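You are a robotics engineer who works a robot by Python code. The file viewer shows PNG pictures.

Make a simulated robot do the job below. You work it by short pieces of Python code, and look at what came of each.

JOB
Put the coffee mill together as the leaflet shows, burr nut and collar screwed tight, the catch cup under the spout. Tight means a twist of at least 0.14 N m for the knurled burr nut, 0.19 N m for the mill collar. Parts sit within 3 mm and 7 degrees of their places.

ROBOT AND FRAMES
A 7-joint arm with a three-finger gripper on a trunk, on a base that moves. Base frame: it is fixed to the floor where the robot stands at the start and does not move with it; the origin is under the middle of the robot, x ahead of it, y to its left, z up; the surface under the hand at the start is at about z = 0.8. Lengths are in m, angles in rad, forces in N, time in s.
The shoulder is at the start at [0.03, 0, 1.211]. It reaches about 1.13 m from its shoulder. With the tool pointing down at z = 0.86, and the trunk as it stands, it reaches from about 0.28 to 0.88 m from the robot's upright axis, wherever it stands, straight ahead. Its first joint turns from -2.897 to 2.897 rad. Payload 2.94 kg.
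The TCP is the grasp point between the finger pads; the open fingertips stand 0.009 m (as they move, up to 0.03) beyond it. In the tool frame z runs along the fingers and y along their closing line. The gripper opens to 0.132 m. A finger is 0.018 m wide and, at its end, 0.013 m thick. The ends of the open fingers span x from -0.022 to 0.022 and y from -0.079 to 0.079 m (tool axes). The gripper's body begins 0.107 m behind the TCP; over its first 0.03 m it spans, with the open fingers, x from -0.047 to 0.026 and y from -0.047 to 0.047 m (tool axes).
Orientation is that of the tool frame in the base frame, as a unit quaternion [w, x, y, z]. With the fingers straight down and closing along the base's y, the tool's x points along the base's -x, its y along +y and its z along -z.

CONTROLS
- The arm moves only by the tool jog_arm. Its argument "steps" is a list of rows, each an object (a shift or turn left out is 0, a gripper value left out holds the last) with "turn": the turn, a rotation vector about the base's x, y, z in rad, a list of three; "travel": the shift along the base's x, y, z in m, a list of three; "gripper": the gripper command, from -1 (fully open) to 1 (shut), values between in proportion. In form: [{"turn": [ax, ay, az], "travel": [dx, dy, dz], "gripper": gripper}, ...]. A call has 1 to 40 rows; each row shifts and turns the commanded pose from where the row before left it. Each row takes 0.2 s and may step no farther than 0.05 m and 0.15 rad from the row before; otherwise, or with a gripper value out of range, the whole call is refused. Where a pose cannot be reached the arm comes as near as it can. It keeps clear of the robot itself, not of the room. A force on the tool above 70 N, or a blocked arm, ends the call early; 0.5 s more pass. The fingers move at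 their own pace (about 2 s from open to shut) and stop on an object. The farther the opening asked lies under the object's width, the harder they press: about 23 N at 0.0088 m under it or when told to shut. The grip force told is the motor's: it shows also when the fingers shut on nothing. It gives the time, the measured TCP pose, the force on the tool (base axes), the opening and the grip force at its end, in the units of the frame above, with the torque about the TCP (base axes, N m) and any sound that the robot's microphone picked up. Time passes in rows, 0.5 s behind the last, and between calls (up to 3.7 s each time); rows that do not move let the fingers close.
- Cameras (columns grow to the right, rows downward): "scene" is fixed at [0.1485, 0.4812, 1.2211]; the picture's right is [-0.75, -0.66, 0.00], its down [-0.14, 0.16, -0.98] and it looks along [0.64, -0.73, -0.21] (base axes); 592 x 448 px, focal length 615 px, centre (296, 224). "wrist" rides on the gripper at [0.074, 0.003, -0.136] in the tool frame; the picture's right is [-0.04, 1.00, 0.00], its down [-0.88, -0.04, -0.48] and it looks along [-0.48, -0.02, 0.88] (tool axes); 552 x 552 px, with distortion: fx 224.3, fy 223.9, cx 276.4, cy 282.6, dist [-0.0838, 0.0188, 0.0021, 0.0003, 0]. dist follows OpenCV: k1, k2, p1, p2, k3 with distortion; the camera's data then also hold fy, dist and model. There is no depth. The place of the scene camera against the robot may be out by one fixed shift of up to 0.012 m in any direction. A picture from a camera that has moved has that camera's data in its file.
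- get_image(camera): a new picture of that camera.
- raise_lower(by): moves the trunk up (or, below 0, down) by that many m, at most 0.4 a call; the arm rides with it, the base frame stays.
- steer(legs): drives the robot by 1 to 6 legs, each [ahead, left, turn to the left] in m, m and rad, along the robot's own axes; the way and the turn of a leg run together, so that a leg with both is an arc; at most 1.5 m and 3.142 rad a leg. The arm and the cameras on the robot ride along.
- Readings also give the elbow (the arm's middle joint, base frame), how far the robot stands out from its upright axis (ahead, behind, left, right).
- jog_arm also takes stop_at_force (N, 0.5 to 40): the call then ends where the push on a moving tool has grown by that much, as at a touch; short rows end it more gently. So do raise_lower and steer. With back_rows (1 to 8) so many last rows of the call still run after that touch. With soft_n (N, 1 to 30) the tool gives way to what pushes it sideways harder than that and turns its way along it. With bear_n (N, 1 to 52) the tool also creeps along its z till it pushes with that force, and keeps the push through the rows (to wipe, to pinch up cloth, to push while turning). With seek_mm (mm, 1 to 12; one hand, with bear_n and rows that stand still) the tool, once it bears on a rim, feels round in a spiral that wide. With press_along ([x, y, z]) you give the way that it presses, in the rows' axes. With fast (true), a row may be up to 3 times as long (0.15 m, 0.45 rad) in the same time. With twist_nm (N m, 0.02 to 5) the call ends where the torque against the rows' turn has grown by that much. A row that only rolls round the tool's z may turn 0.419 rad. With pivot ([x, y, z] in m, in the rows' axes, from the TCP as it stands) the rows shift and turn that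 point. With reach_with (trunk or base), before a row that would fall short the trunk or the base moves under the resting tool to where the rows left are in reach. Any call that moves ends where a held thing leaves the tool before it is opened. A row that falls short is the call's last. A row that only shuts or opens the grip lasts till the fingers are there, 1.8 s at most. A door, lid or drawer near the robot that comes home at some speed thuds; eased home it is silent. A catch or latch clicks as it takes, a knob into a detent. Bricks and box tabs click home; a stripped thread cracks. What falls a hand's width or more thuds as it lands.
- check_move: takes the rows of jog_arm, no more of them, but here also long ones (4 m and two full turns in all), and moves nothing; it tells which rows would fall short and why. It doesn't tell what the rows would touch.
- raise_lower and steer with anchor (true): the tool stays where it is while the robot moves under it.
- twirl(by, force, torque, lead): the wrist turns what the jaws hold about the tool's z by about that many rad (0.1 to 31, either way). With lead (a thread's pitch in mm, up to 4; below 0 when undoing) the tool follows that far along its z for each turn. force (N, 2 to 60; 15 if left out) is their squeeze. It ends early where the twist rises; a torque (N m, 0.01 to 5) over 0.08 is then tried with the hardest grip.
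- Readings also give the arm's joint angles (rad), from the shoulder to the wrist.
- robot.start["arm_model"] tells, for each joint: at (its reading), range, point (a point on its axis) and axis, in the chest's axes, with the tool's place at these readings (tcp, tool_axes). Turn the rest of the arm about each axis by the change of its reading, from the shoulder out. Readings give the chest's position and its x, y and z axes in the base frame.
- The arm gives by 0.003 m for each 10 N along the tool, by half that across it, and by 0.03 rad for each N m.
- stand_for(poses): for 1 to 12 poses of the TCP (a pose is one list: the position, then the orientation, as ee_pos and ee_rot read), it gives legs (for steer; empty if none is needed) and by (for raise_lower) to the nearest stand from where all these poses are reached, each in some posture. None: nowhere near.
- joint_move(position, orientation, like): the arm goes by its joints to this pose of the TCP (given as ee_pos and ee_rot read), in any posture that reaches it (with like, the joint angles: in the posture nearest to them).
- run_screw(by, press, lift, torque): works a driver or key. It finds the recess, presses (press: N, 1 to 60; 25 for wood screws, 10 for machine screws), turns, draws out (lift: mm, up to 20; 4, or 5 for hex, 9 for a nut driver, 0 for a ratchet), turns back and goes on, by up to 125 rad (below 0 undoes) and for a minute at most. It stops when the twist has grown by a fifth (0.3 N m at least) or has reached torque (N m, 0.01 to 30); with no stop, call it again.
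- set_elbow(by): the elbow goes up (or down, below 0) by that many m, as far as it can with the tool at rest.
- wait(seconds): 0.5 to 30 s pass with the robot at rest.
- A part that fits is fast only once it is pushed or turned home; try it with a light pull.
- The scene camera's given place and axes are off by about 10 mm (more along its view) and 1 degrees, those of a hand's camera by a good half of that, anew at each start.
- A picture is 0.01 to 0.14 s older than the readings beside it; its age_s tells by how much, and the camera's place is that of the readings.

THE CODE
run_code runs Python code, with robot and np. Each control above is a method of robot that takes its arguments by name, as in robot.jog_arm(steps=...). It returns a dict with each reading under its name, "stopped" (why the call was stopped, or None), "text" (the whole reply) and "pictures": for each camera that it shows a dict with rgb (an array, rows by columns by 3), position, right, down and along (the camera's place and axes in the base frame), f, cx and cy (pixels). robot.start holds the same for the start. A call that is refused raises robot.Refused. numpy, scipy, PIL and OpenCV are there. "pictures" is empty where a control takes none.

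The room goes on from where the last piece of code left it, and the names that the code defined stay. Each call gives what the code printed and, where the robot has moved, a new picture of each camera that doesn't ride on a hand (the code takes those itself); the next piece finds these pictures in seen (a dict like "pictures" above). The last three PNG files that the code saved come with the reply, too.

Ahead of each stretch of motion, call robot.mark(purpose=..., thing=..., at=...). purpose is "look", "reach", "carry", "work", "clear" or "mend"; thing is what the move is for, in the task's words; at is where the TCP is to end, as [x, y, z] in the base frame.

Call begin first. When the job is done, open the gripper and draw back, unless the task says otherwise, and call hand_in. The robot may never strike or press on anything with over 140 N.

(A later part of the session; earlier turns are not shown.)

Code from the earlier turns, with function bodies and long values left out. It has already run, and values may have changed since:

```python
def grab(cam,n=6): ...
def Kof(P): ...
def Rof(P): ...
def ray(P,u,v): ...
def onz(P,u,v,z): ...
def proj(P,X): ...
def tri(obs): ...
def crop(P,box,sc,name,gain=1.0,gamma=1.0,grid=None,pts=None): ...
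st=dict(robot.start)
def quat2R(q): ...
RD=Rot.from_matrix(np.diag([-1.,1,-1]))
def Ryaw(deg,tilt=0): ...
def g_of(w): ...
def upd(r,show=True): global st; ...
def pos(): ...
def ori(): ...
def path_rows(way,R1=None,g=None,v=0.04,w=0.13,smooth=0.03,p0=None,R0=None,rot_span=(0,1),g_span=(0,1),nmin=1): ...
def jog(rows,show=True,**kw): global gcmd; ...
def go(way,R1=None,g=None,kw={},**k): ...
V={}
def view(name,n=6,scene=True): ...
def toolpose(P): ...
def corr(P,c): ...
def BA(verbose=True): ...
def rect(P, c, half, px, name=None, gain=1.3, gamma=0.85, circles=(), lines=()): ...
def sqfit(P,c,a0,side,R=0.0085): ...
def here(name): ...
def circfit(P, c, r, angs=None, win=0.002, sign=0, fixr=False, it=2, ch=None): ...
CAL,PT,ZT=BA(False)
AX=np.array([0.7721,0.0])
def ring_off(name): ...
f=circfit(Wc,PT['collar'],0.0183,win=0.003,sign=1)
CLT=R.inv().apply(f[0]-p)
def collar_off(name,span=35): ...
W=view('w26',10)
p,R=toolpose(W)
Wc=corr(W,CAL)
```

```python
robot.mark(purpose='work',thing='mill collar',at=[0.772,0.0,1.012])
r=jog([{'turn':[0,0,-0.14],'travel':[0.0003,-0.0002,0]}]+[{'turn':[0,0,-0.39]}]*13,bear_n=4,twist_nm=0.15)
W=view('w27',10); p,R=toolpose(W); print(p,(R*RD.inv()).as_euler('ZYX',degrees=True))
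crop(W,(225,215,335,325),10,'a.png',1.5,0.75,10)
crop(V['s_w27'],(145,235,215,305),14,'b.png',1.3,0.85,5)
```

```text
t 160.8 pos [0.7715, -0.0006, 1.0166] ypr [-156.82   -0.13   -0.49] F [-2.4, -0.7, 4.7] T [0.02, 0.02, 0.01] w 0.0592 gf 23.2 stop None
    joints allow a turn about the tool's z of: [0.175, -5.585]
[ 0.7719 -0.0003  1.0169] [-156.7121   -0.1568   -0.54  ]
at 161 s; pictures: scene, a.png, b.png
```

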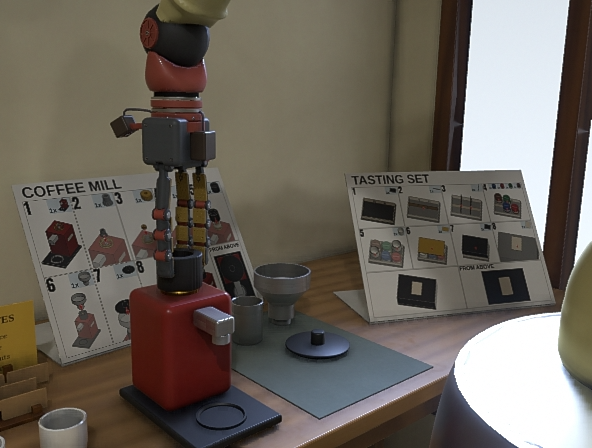

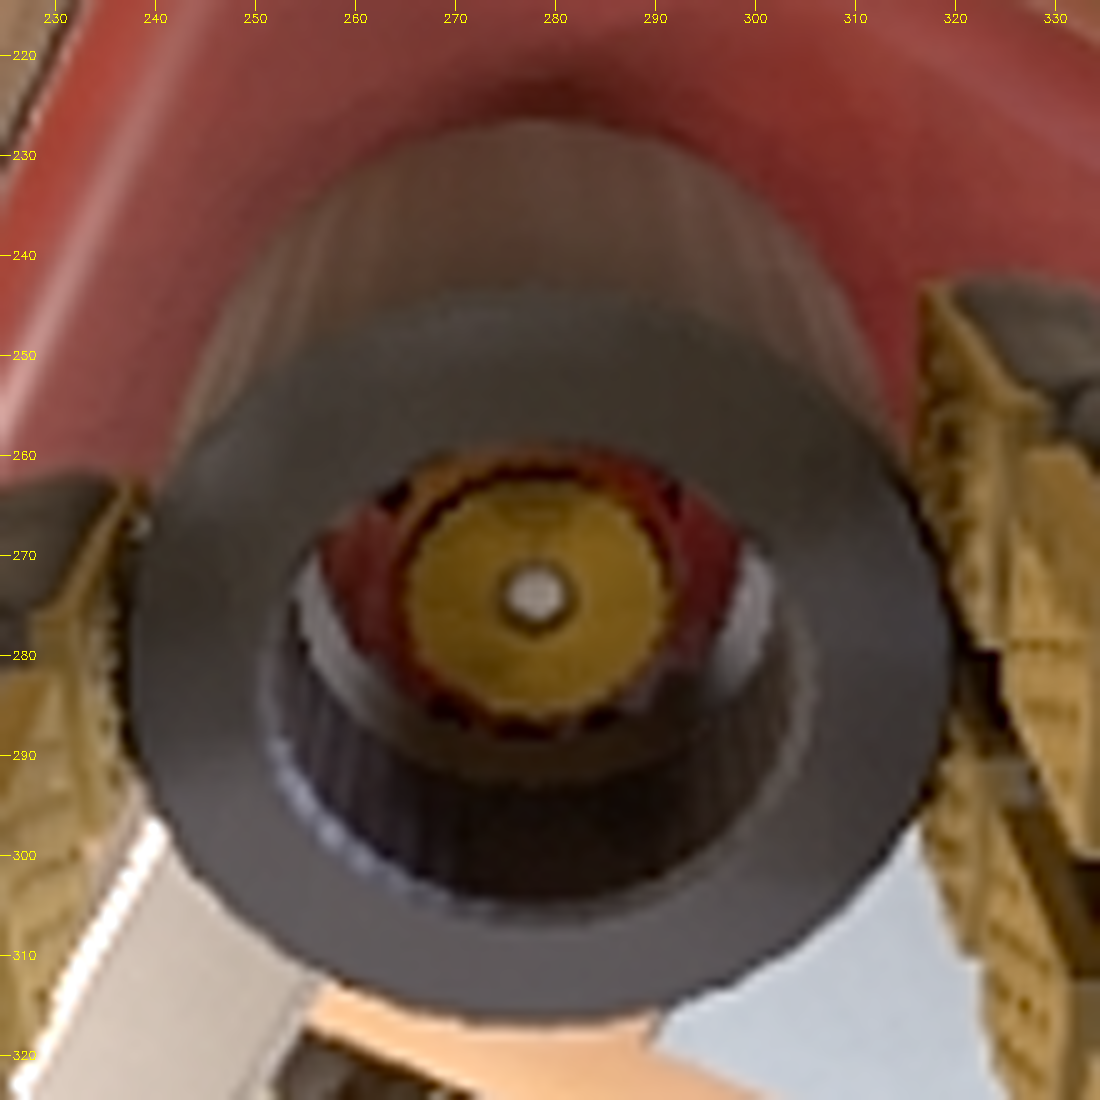

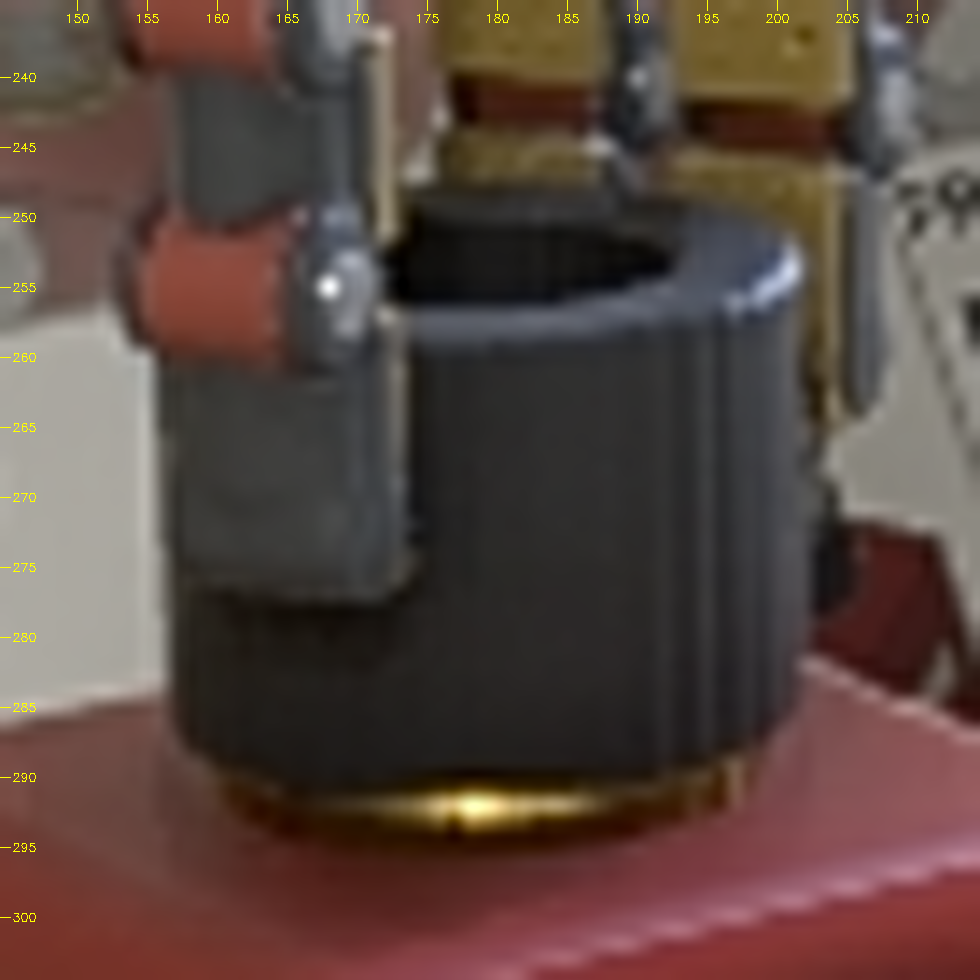

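```python
r=upd(robot.twirl(by=22,force=15,torque=0.27,lead=2.0))
W=view('w28',10); p,R=toolpose(W); print(p,(R*RD.inv()).as_euler('ZYX',degrees=True))
crop(W,(225,215,335,325),10,'a.png',1.5,0.75,10)
crop(V['s_w28'],(145,235,215,305),14,'b.png',1.3,0.85,5)
```

```text
t 223.3 pos [0.7743, -0.0011, 1.0142] ypr [21.43 -0.09  0.45] F [-0.1, 0.2, -0.1] T [0.01, -0.06, -0.02] w 0.073 gf 0.0 stop the twist at the wrist rose to the torque asked for
    mean force: [-0.47, -0.41, -0.33] | fingers rolled: 13.299 | strokes: 7 | stopped: the twist at the wrist rose to the torque asked for
[ 0.7739 -0.0007  1.0143] [21.5218 -0.0847  0.4233]
at 223 s; pictures: scene, a.png, b.png
```

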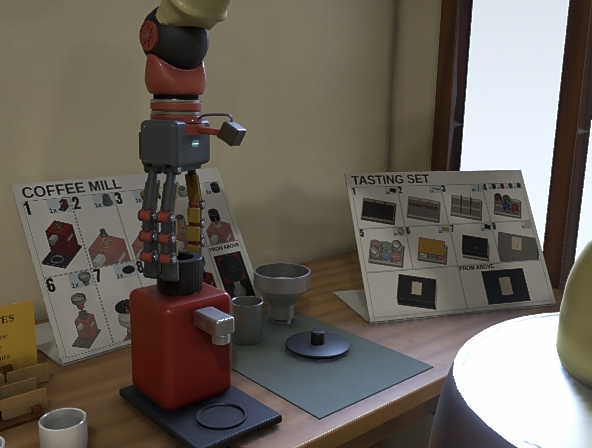

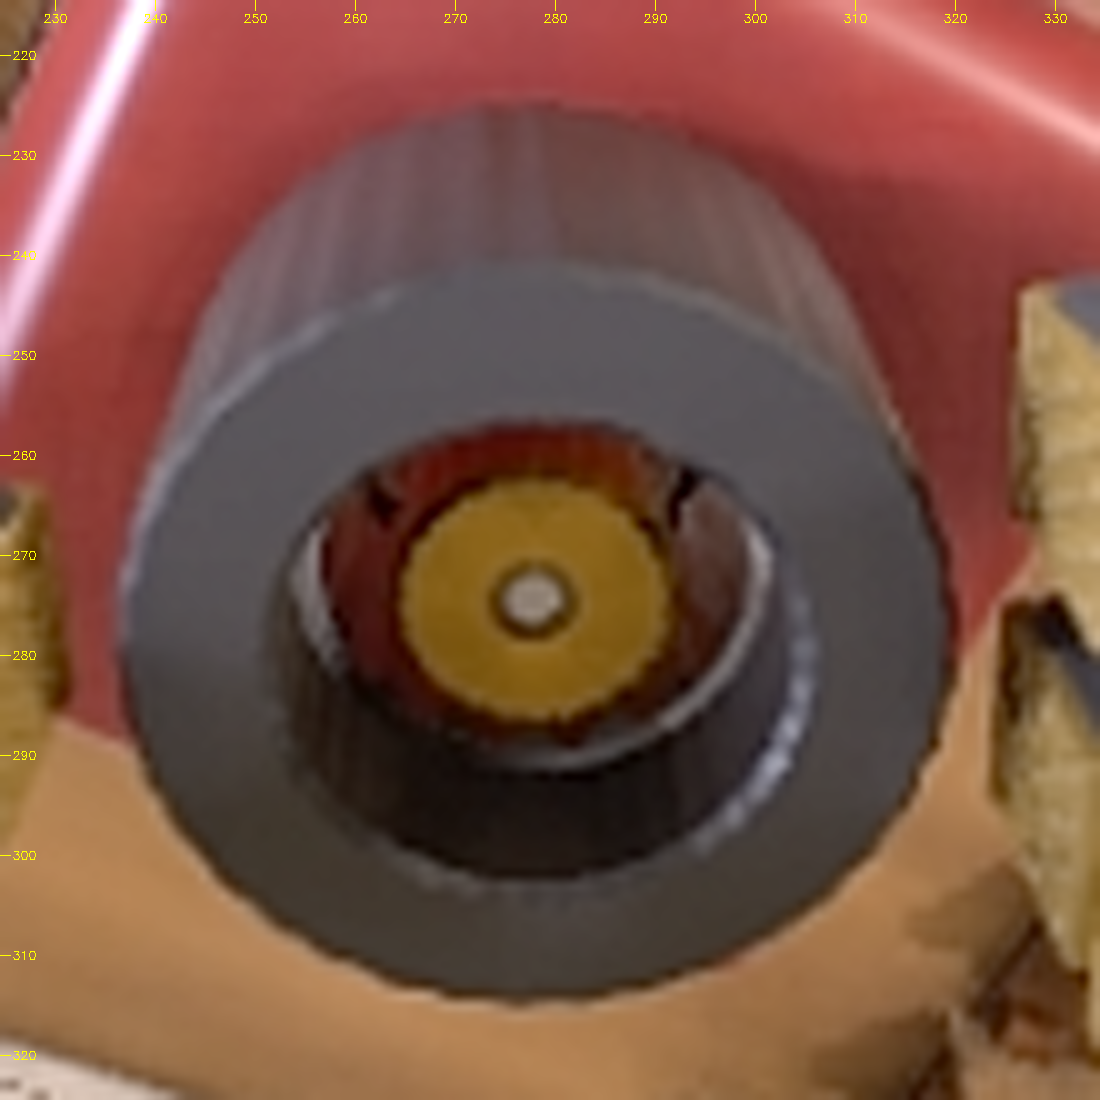

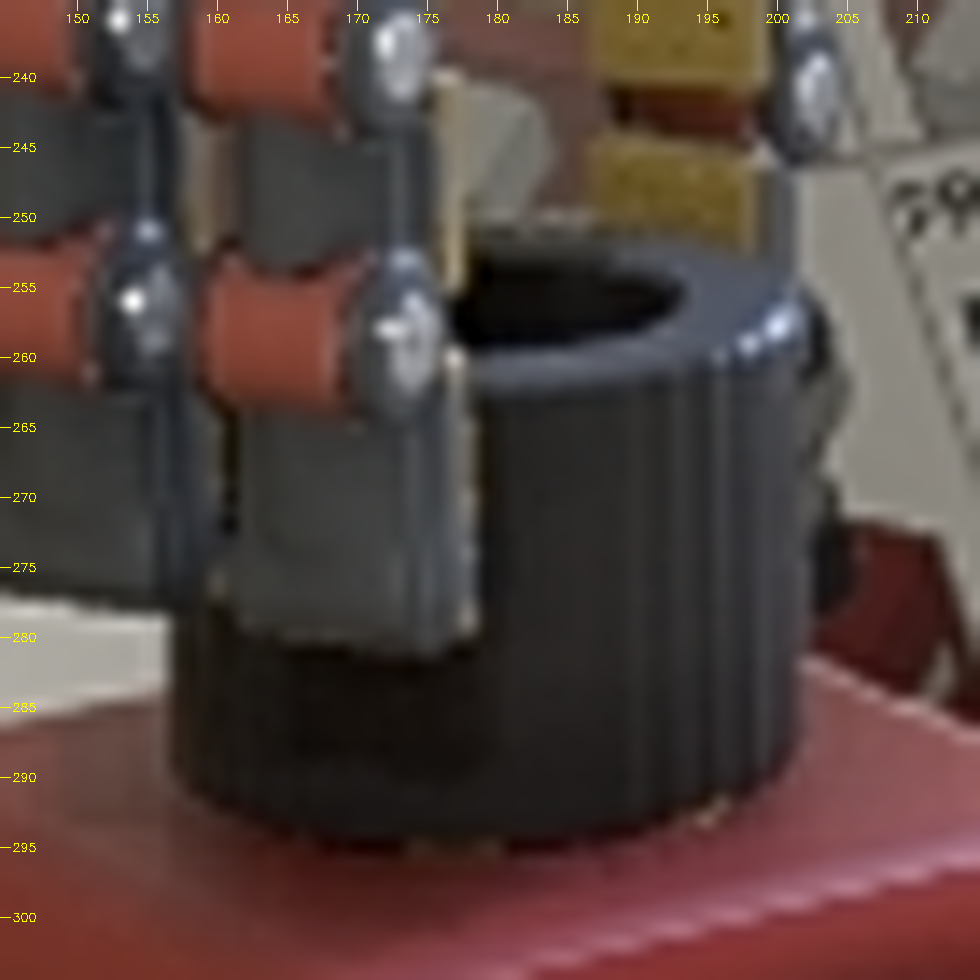

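```python
C={v:corr(V[v],CAL) for v in V}
for v in ('w0','w1','w5','w21'):
    print(v,circfit(C[v],PT['hop'],0.047,win=0.004,sign=1),circfit(C[v],PT['hop'],0.0495,win=0.003,sign=-1))
a=crop(V['w10'],(70,0,240,130),6,'a.png',1.1,0.9)
b=crop(V['w8'],(0,290,170,460),6,'b.png',1.3,0.85,10)
S=V['s_w28']
pts=[]
for z,r in ((0.9009,0.0485),(0.874,0.0485),(0.840,0.023),(0.812,0.023),(0.7995,0.0175)):
    pts+= [[PT['hop'][0]+r*np.cos(t),PT['hop'][1]+r*np.sin(t),z] for t in np.radians(np.arange(40,230,10))]
crop(S,(225,250,325,350),12,'c.png',1.3,0.8,10,pts=proj(C['s_w28'],pts));
```

```text
w0 (array([ 0.8708, -0.3085,  0.9009]), np.float64(0.0479995748565009), 1.1011916727791444, 63) (array([ 0.8713, -0.3073,  0.9009]), np.float64(0.051951466333530504), 0.46321364645644536, 55)
w1 (array([ 0.8714, -0.3094,  0.9009]), np.float64(0.048142704297525735), 0.4123150306336605, 72) (array([ 0.866 , -0.3098,  0.9009]), np.float64(0.04756275080892981), 0.6573928225511558, 62)
w5 (array([ 0.8705, -0.3089,  0.9009]), np.float64(0.04868665870384843), 0.16442093928121082, 72) (array([ 0.8702, -0.3089,  0.9009]), np.float64(0.05194410180544433), 0.19214717817929383, 72)
w21 (array([ 0.8711, -0.3089,  0.9009]), np.float64(0.049016866843570824), 0.14088913256131974, 62) (array([ 0.8677, -0.3081,  0.9009]), np.float64(0.04905390085111196), 0.42908893049590446, 58)
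at 223 s; pictures: a.png, b.png, c.png
```

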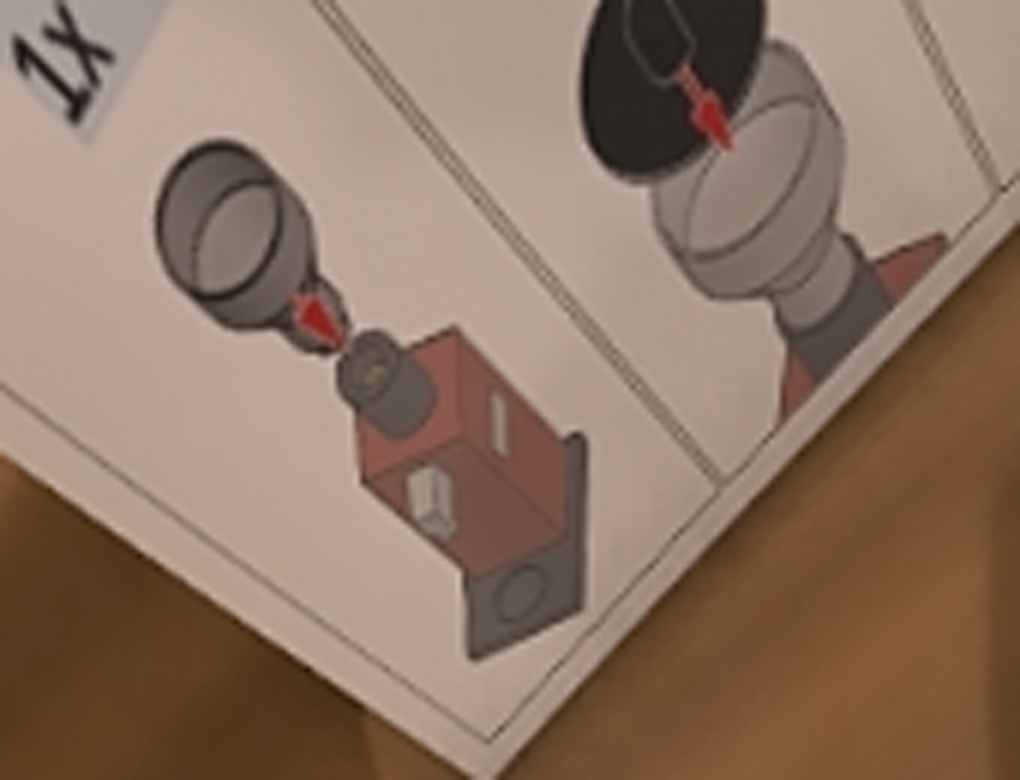

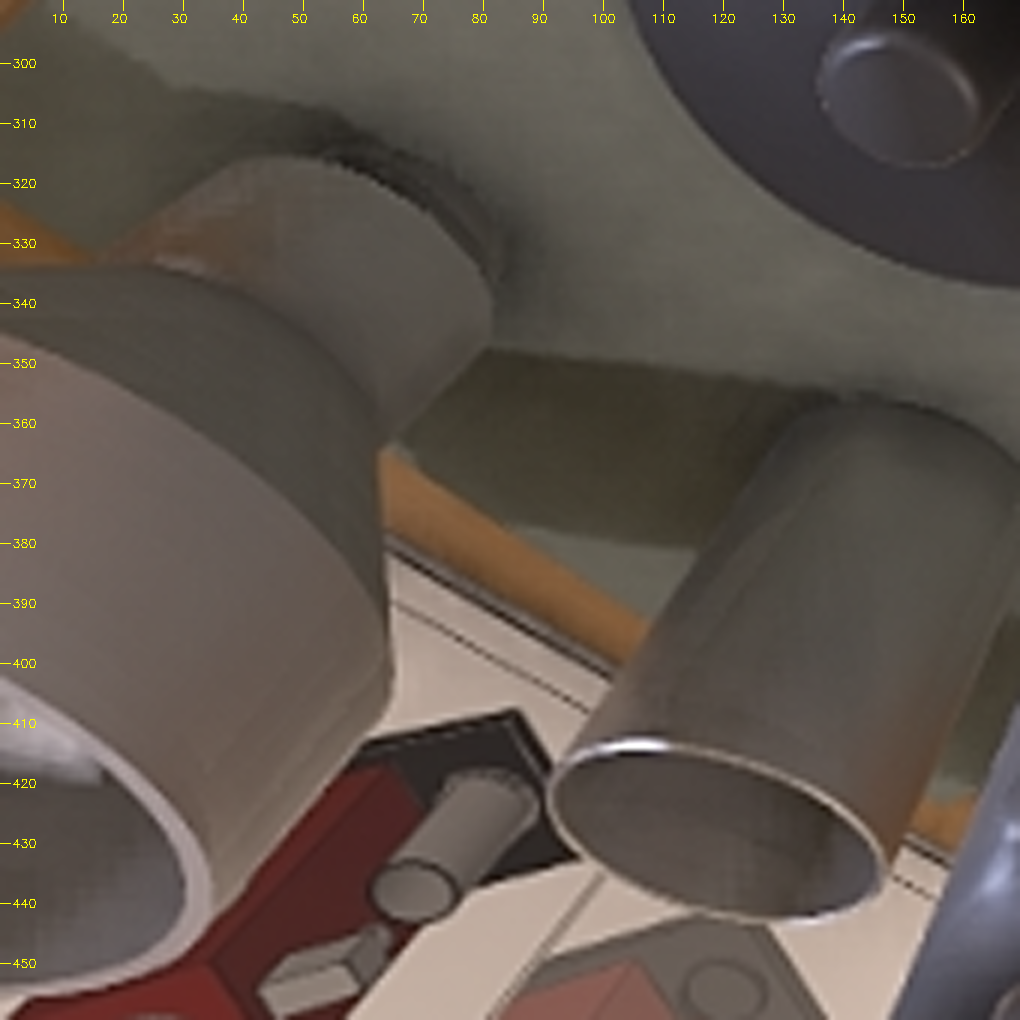

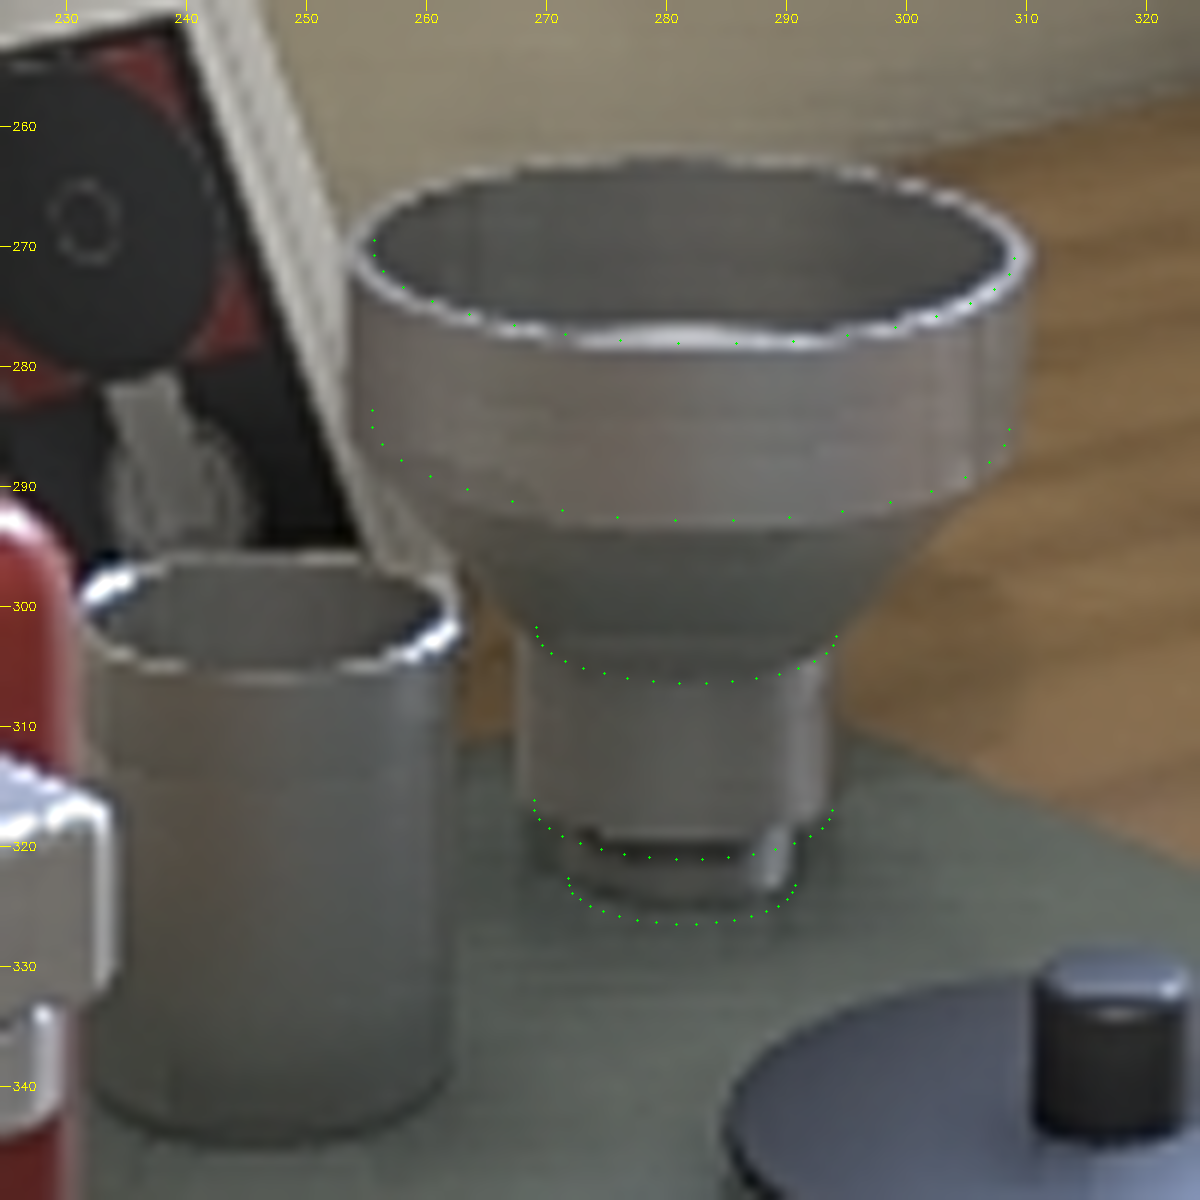

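```python
print('mill leaflet top right',tri([(C['S'],217.5,168),(C['w5'],5.5,443)]))
print('mill leaflet bottom',onz(C['w21'],140,371,0.8),onz(C['w21'],354,420,0.8),onz(C['w5'],290,308,0.8))
print('tasting bottom left',onz(C['S'],370,323,0.799),onz(C['w0'],278.5,357.5,0.799),'foot',onz(C['S'],334,292,0.799),'bottom right',onz(C['S'],555,303,0.799))
b=onz(C['S'],370,323,0.799)
for z in (1.0,1.02,1.04,1.06): print(z,onz(C['S'],345,173,z))
print('tasting edge',tri([(C['S'],357,245),(C['w0'],259,450)]))
p,R=toolpose(V['w28'])
rows=path_rows([[0.774,-0.001,1.09],[0.86,-0.29,1.07],[0.8705,-0.3089,0.99],[0.8705,-0.3089,0.90]],Ryaw(-10),-1,smooth=0.04,rot_span=(0.12,0.85),p0=p,R0=R)
print(robot.check_move(steps=rows)['text'])
```

```text
mill leaflet top right (array([ 1.1231, -0.3779,  1.0574]), [array([-0.1, -0. ]), array([-0.1, -0. ])])
mill leaflet bottom [ 0.9722 -0.2879  0.8   ] [0.9905 0.0637 0.8   ] [0.9872 0.0608 0.8   ]
tasting bottom left [ 0.7514 -0.4257  0.799 ] [ 0.7506 -0.4225  0.799 ] foot [ 0.9123 -0.5229  0.799 ] bottom right [ 0.5401 -0.7969  0.799 ]
1.0 [ 1.1732 -0.896   1.    ]
1.02 [ 1.078  -0.7681  1.02  ]
1.04 [ 0.9828 -0.6401  1.04  ]
1.06 [ 0.8877 -0.5121  1.06  ]
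tasting edge (array([ 0.8486, -0.4816,  0.9704]), [array([ -7.3, -23.7]), array([  0.2, -20.8])])
every row is in reach
at 223 s; pictures: scene
```

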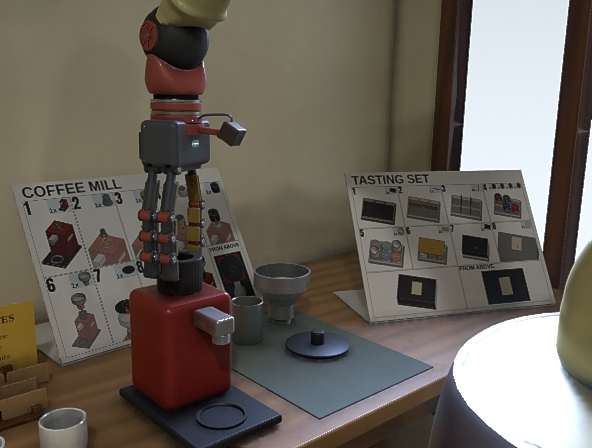

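```python
robot.mark(purpose='reach',thing='hopper',at=[0.8705,-0.3089,0.90])
go([[0.774,-0.001,1.085],[0.86,-0.29,1.05],[0.8705,-0.3089,0.99],[0.8705,-0.3089,0.93]],Ryaw(-10),g_of(0.126),smooth=0.035,rot_span=(0.12,0.85),g_span=(0.03,1),p0=p,R0=R)
W=view('w29',10); p,R=toolpose(W); print(p,(R*RD.inv()).as_euler('ZYX',degrees=True))
Wc=corr(W,CAL); HC=np.array([0.8705,-0.3089,0.9009])
print(circfit(Wc,HC,0.0488,win=0.003,sign=1),circfit(Wc,HC,0.052,win=0.003,sign=-1))
crop(W,(0,0,552,552),2,'a.png',1.2,0.85,50)
crop(V['s_w29'],(140,240,220,305),14,'b.png',1.3,0.85,10)
rect(Wc,HC,0.07,0.00015,'c.png',circles=[0.0488,0.052],gain=1.2);
```

```text
t 227.2 pos [0.8706, -0.3077, 0.9294] ypr [-10.21  -0.11   0.01] F [0.4, -0.3, 0.5] T [-0.03, -0.03, 0.0] w 0.1265 gf 0.1 stop None
    joints allow a turn about the tool's z of: [3.142, -2.618]
[ 0.87   -0.3077  0.9296] [-10.2169  -0.1157  -0.0032]
(array([ 0.8704, -0.3097,  0.9009]), np.float64(0.04882960659470238), 0.07896884138861537, 72) (array([ 0.8704, -0.3097,  0.9009]), np.float64(0.05193277036690561), 0.10415952510215121, 72)
at 227 s; pictures: scene, a.png, b.png, c.png
```

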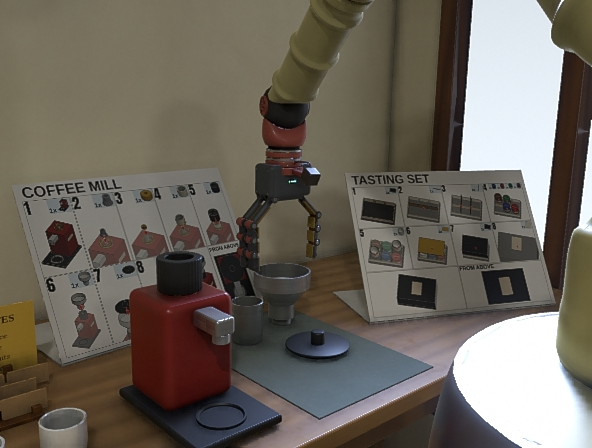

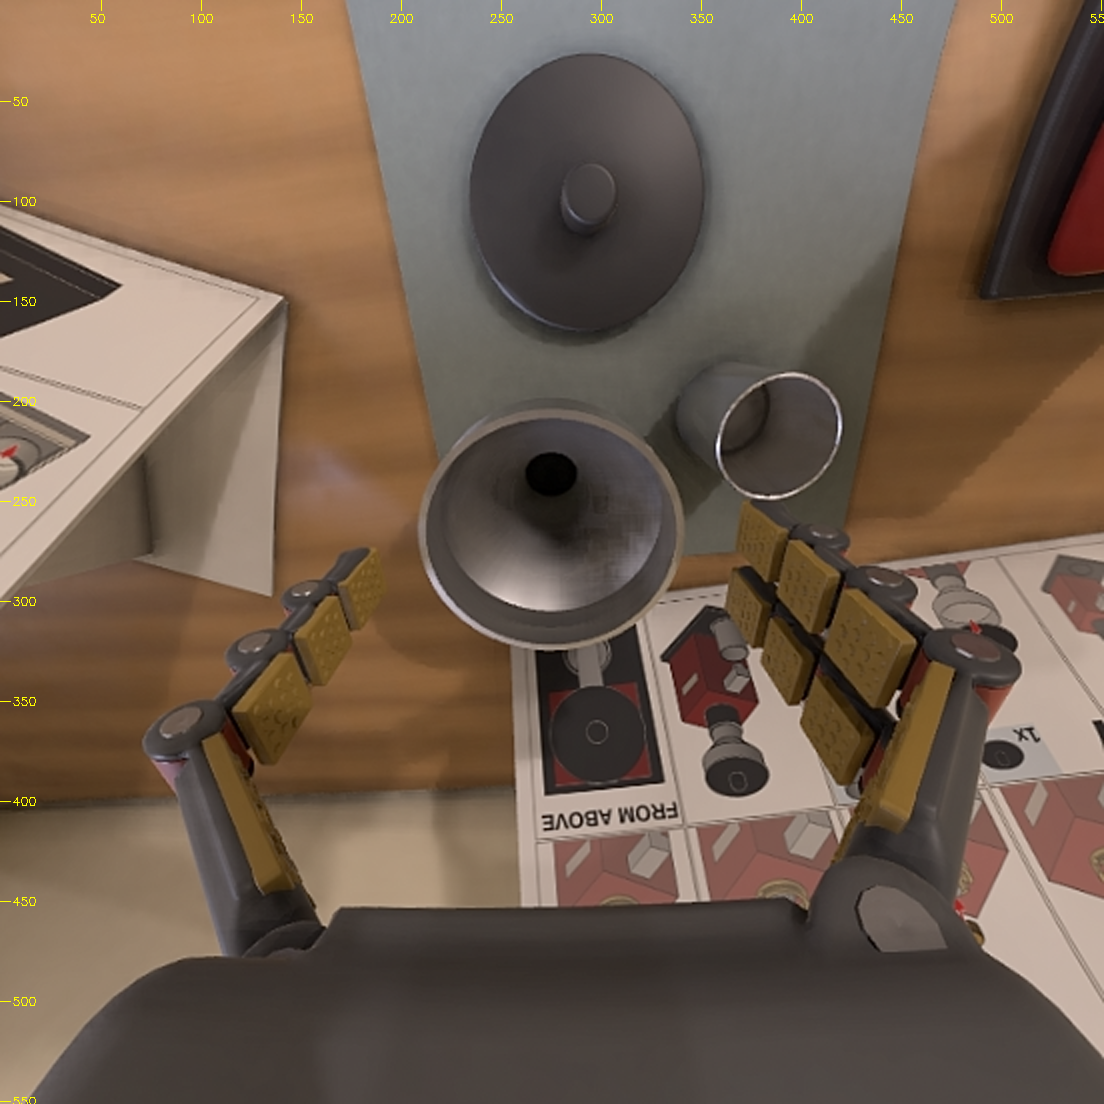

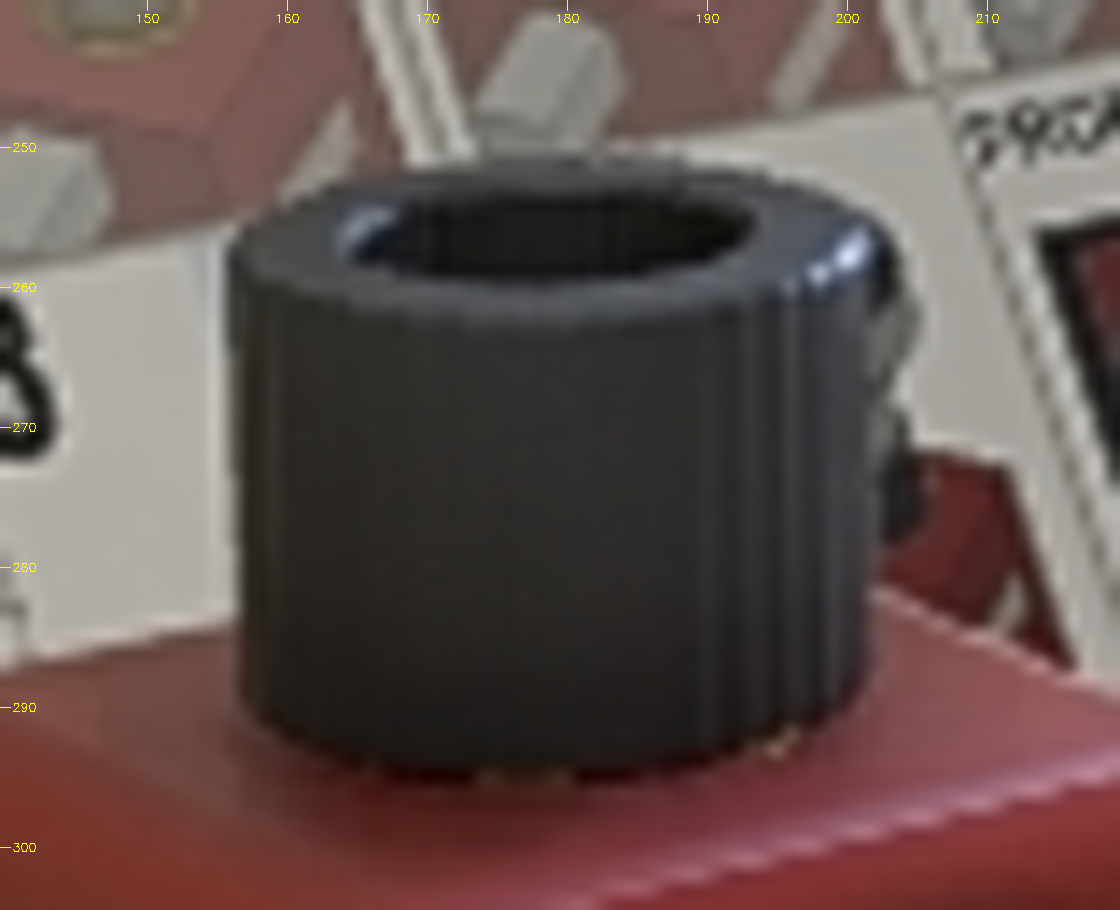

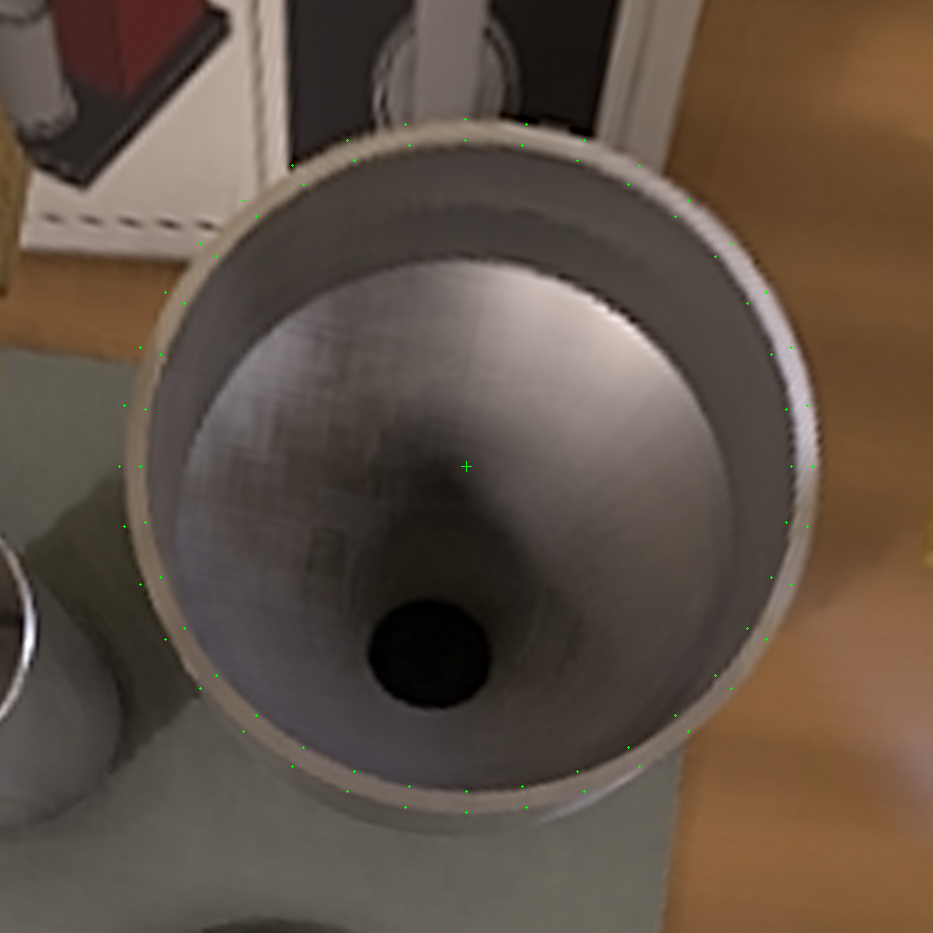

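```python
go([[0.8704,-0.3095,0.8995]],None,None,v=0.012,p0=p)
W=view('w30',8,scene=False); p,R=toolpose(W); Wc=corr(W,CAL)
f=circfit(Wc,HC,0.0488,win=0.003,sign=1); e=R.inv().apply(f[0]-p); print(p,f,e)
d=f[0]-p; d[2]=0
rows=[{'gripper':g_of(0.09)}]
if np.linalg.norm(d)>0.0012: rows=[{'travel':[float(x) for x in d*0.7]}]+rows
jog(rows)
W=view('w31',10); p,R=toolpose(W); Wc=corr(W,CAL)
f=circfit(Wc,HC,0.0488,win=0.003,sign=1); HT=R.inv().apply(f[0]-p); HR=R; print(p,f,HT,(R*RD.inv()).as_euler('ZYX',degrees=True))
crop(W,(150,170,410,380),5,'a.png',1.2,0.85,20)
crop(V['s_w31'],(225,230,335,340),10,'b.png',1.3,0.8,10)
```

```text
t 228.5 pos [0.8703, -0.31, 0.9001] ypr [-10.21  -0.1    0.12] F [0.2, 0.3, -0.4] T [-0.01, 0.01, 0.0] w 0.1265 gf 0.2 stop None
    joints allow a turn about the tool's z of: [3.142, -2.618]
[ 0.8703 -0.3097  0.8999] (array([ 0.8706, -0.3097,  0.9009]), np.float64(0.0487969766006068), 0.0662041215503244, 72) [-0.0004  0.0001 -0.001 ]
t 229.6 pos [0.8701, -0.3104, 0.9] ypr [-10.21  -0.1    0.12] F [-0.2, -0.2, 0.6] T [0.03, 0.01, 0.0] w 0.1034 gf 22.8 stop None
    mean force: [0.12, 0.23, 0.0] | joints allow a turn about the tool's z of: [3.142, -2.618]
[ 0.8706 -0.3092  0.9   ] (array([ 0.8711, -0.3088,  0.9009]), np.float64(0.04890030830230191), 0.07615586762900861, 72) [-0.0005  0.0005 -0.0009] [-10.1752  -0.1126   0.1217]
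at 230 s; pictures: scene, a.png, b.png
```

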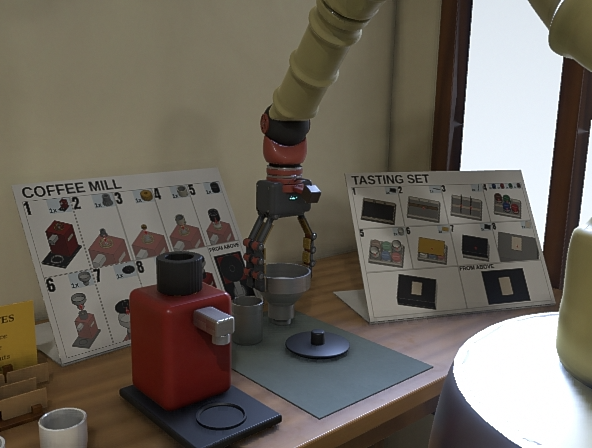

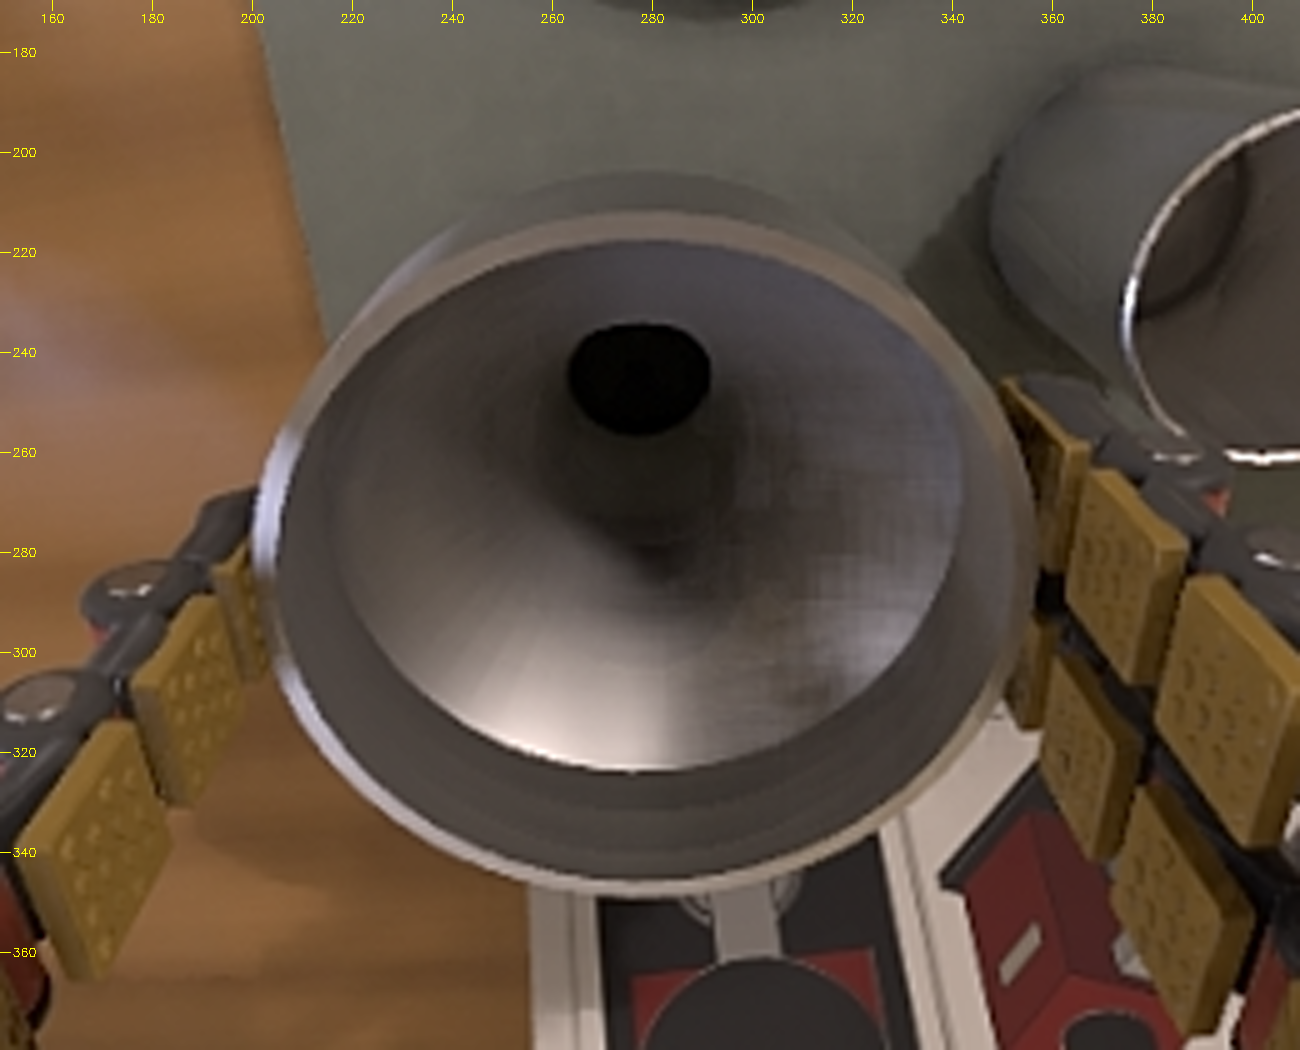

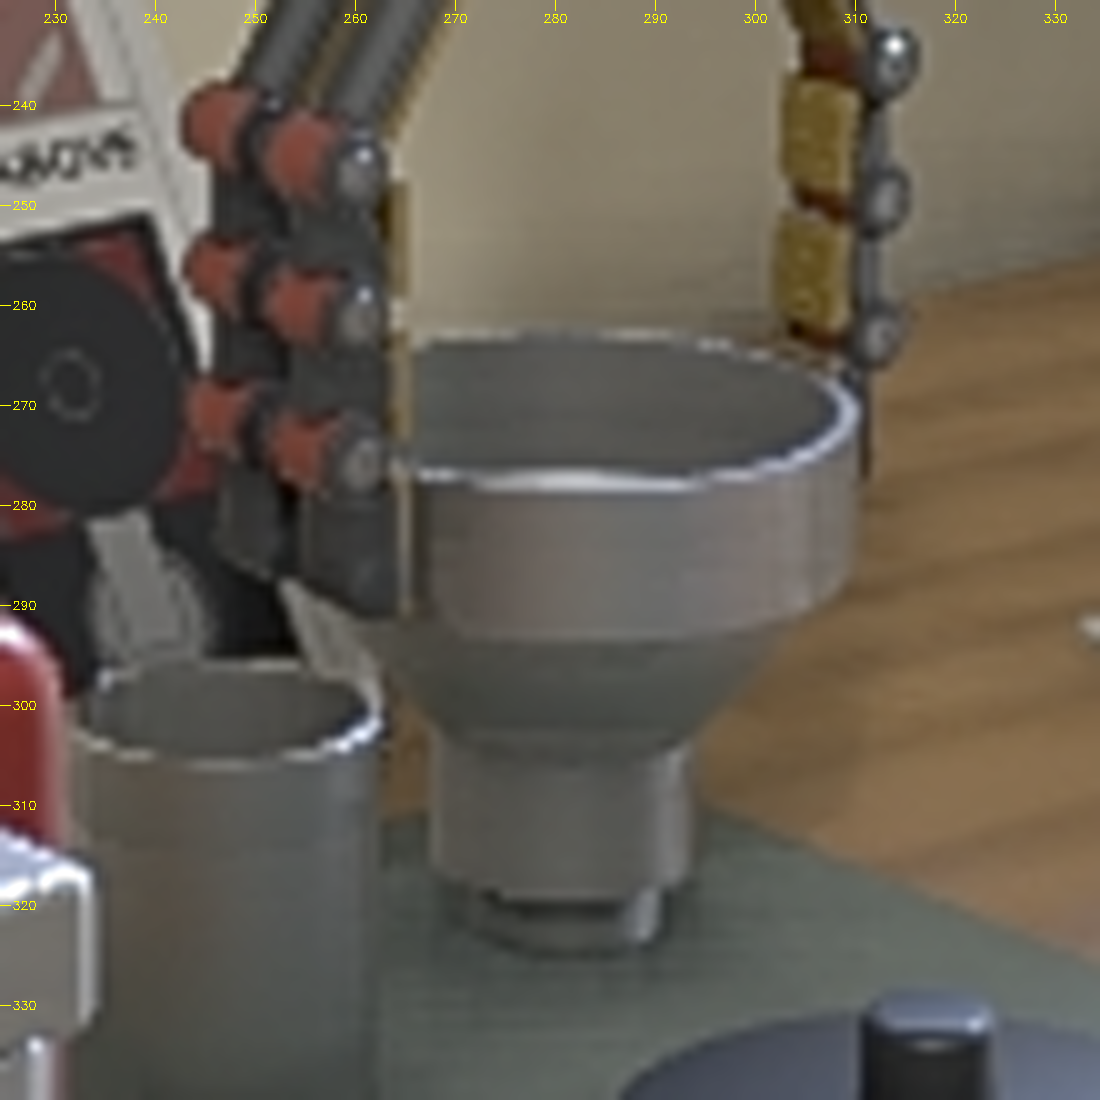

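```python
robot.mark(purpose='carry',thing='hopper',at=[0.772,0.0,1.092])
HB=HT+HR.inv().apply([0,0,-0.1013]); print(HB)
tgt=np.array([AX[0],AX[1],1.0135])-HR.apply(HB); print(tgt)
go([[0.8706,-0.309,1.02],[0.82,-0.15,1.15],[tgt[0],tgt[1],1.15],tgt],HR,None,smooth=0.05,p0=p,R0=R,v=0.036)
W=view('w32',10); p,R=toolpose(W); Wc=corr(W,CAL); print(p,(R*RD.inv()).as_euler('ZYX',degrees=True),'spigot',p+R.apply(HB))
f=circfit(Wc,p+R.apply(HT),0.0488,win=0.003,sign=1); print(f,R.inv().apply(f[0]-p))
crop(W,(170,130,390,350),5,'a.png',1.2,0.85,20)
crop(V['s_w32'],(145,205,215,285),14,'b.png',1.3,0.85,5)
```

```text
[-0.0003  0.0002  0.1004]
[ 0.7716 -0.0004  1.1139]
t 234.2 pos [0.7716, -0.0007, 1.1116] ypr [-10.21  -0.11   0.01] F [0.3, 0.2, -1.7] T [-0.02, 0.0, 0.01] w 0.1034 gf 22.8 stop None
    joints allow a turn about the tool's z of: [2.793, -3.142]
[ 0.7712 -0.0012  1.1121] [-10.2106  -0.089   -0.0679] spigot [ 0.7716 -0.0012  1.0118]
(array([ 0.7717, -0.0009,  1.1131]), np.float64(0.04888638333761084), 0.07828017188978009, 71) [-0.0005  0.0004 -0.0009]
at 234 s; pictures: scene, a.png, b.png
```

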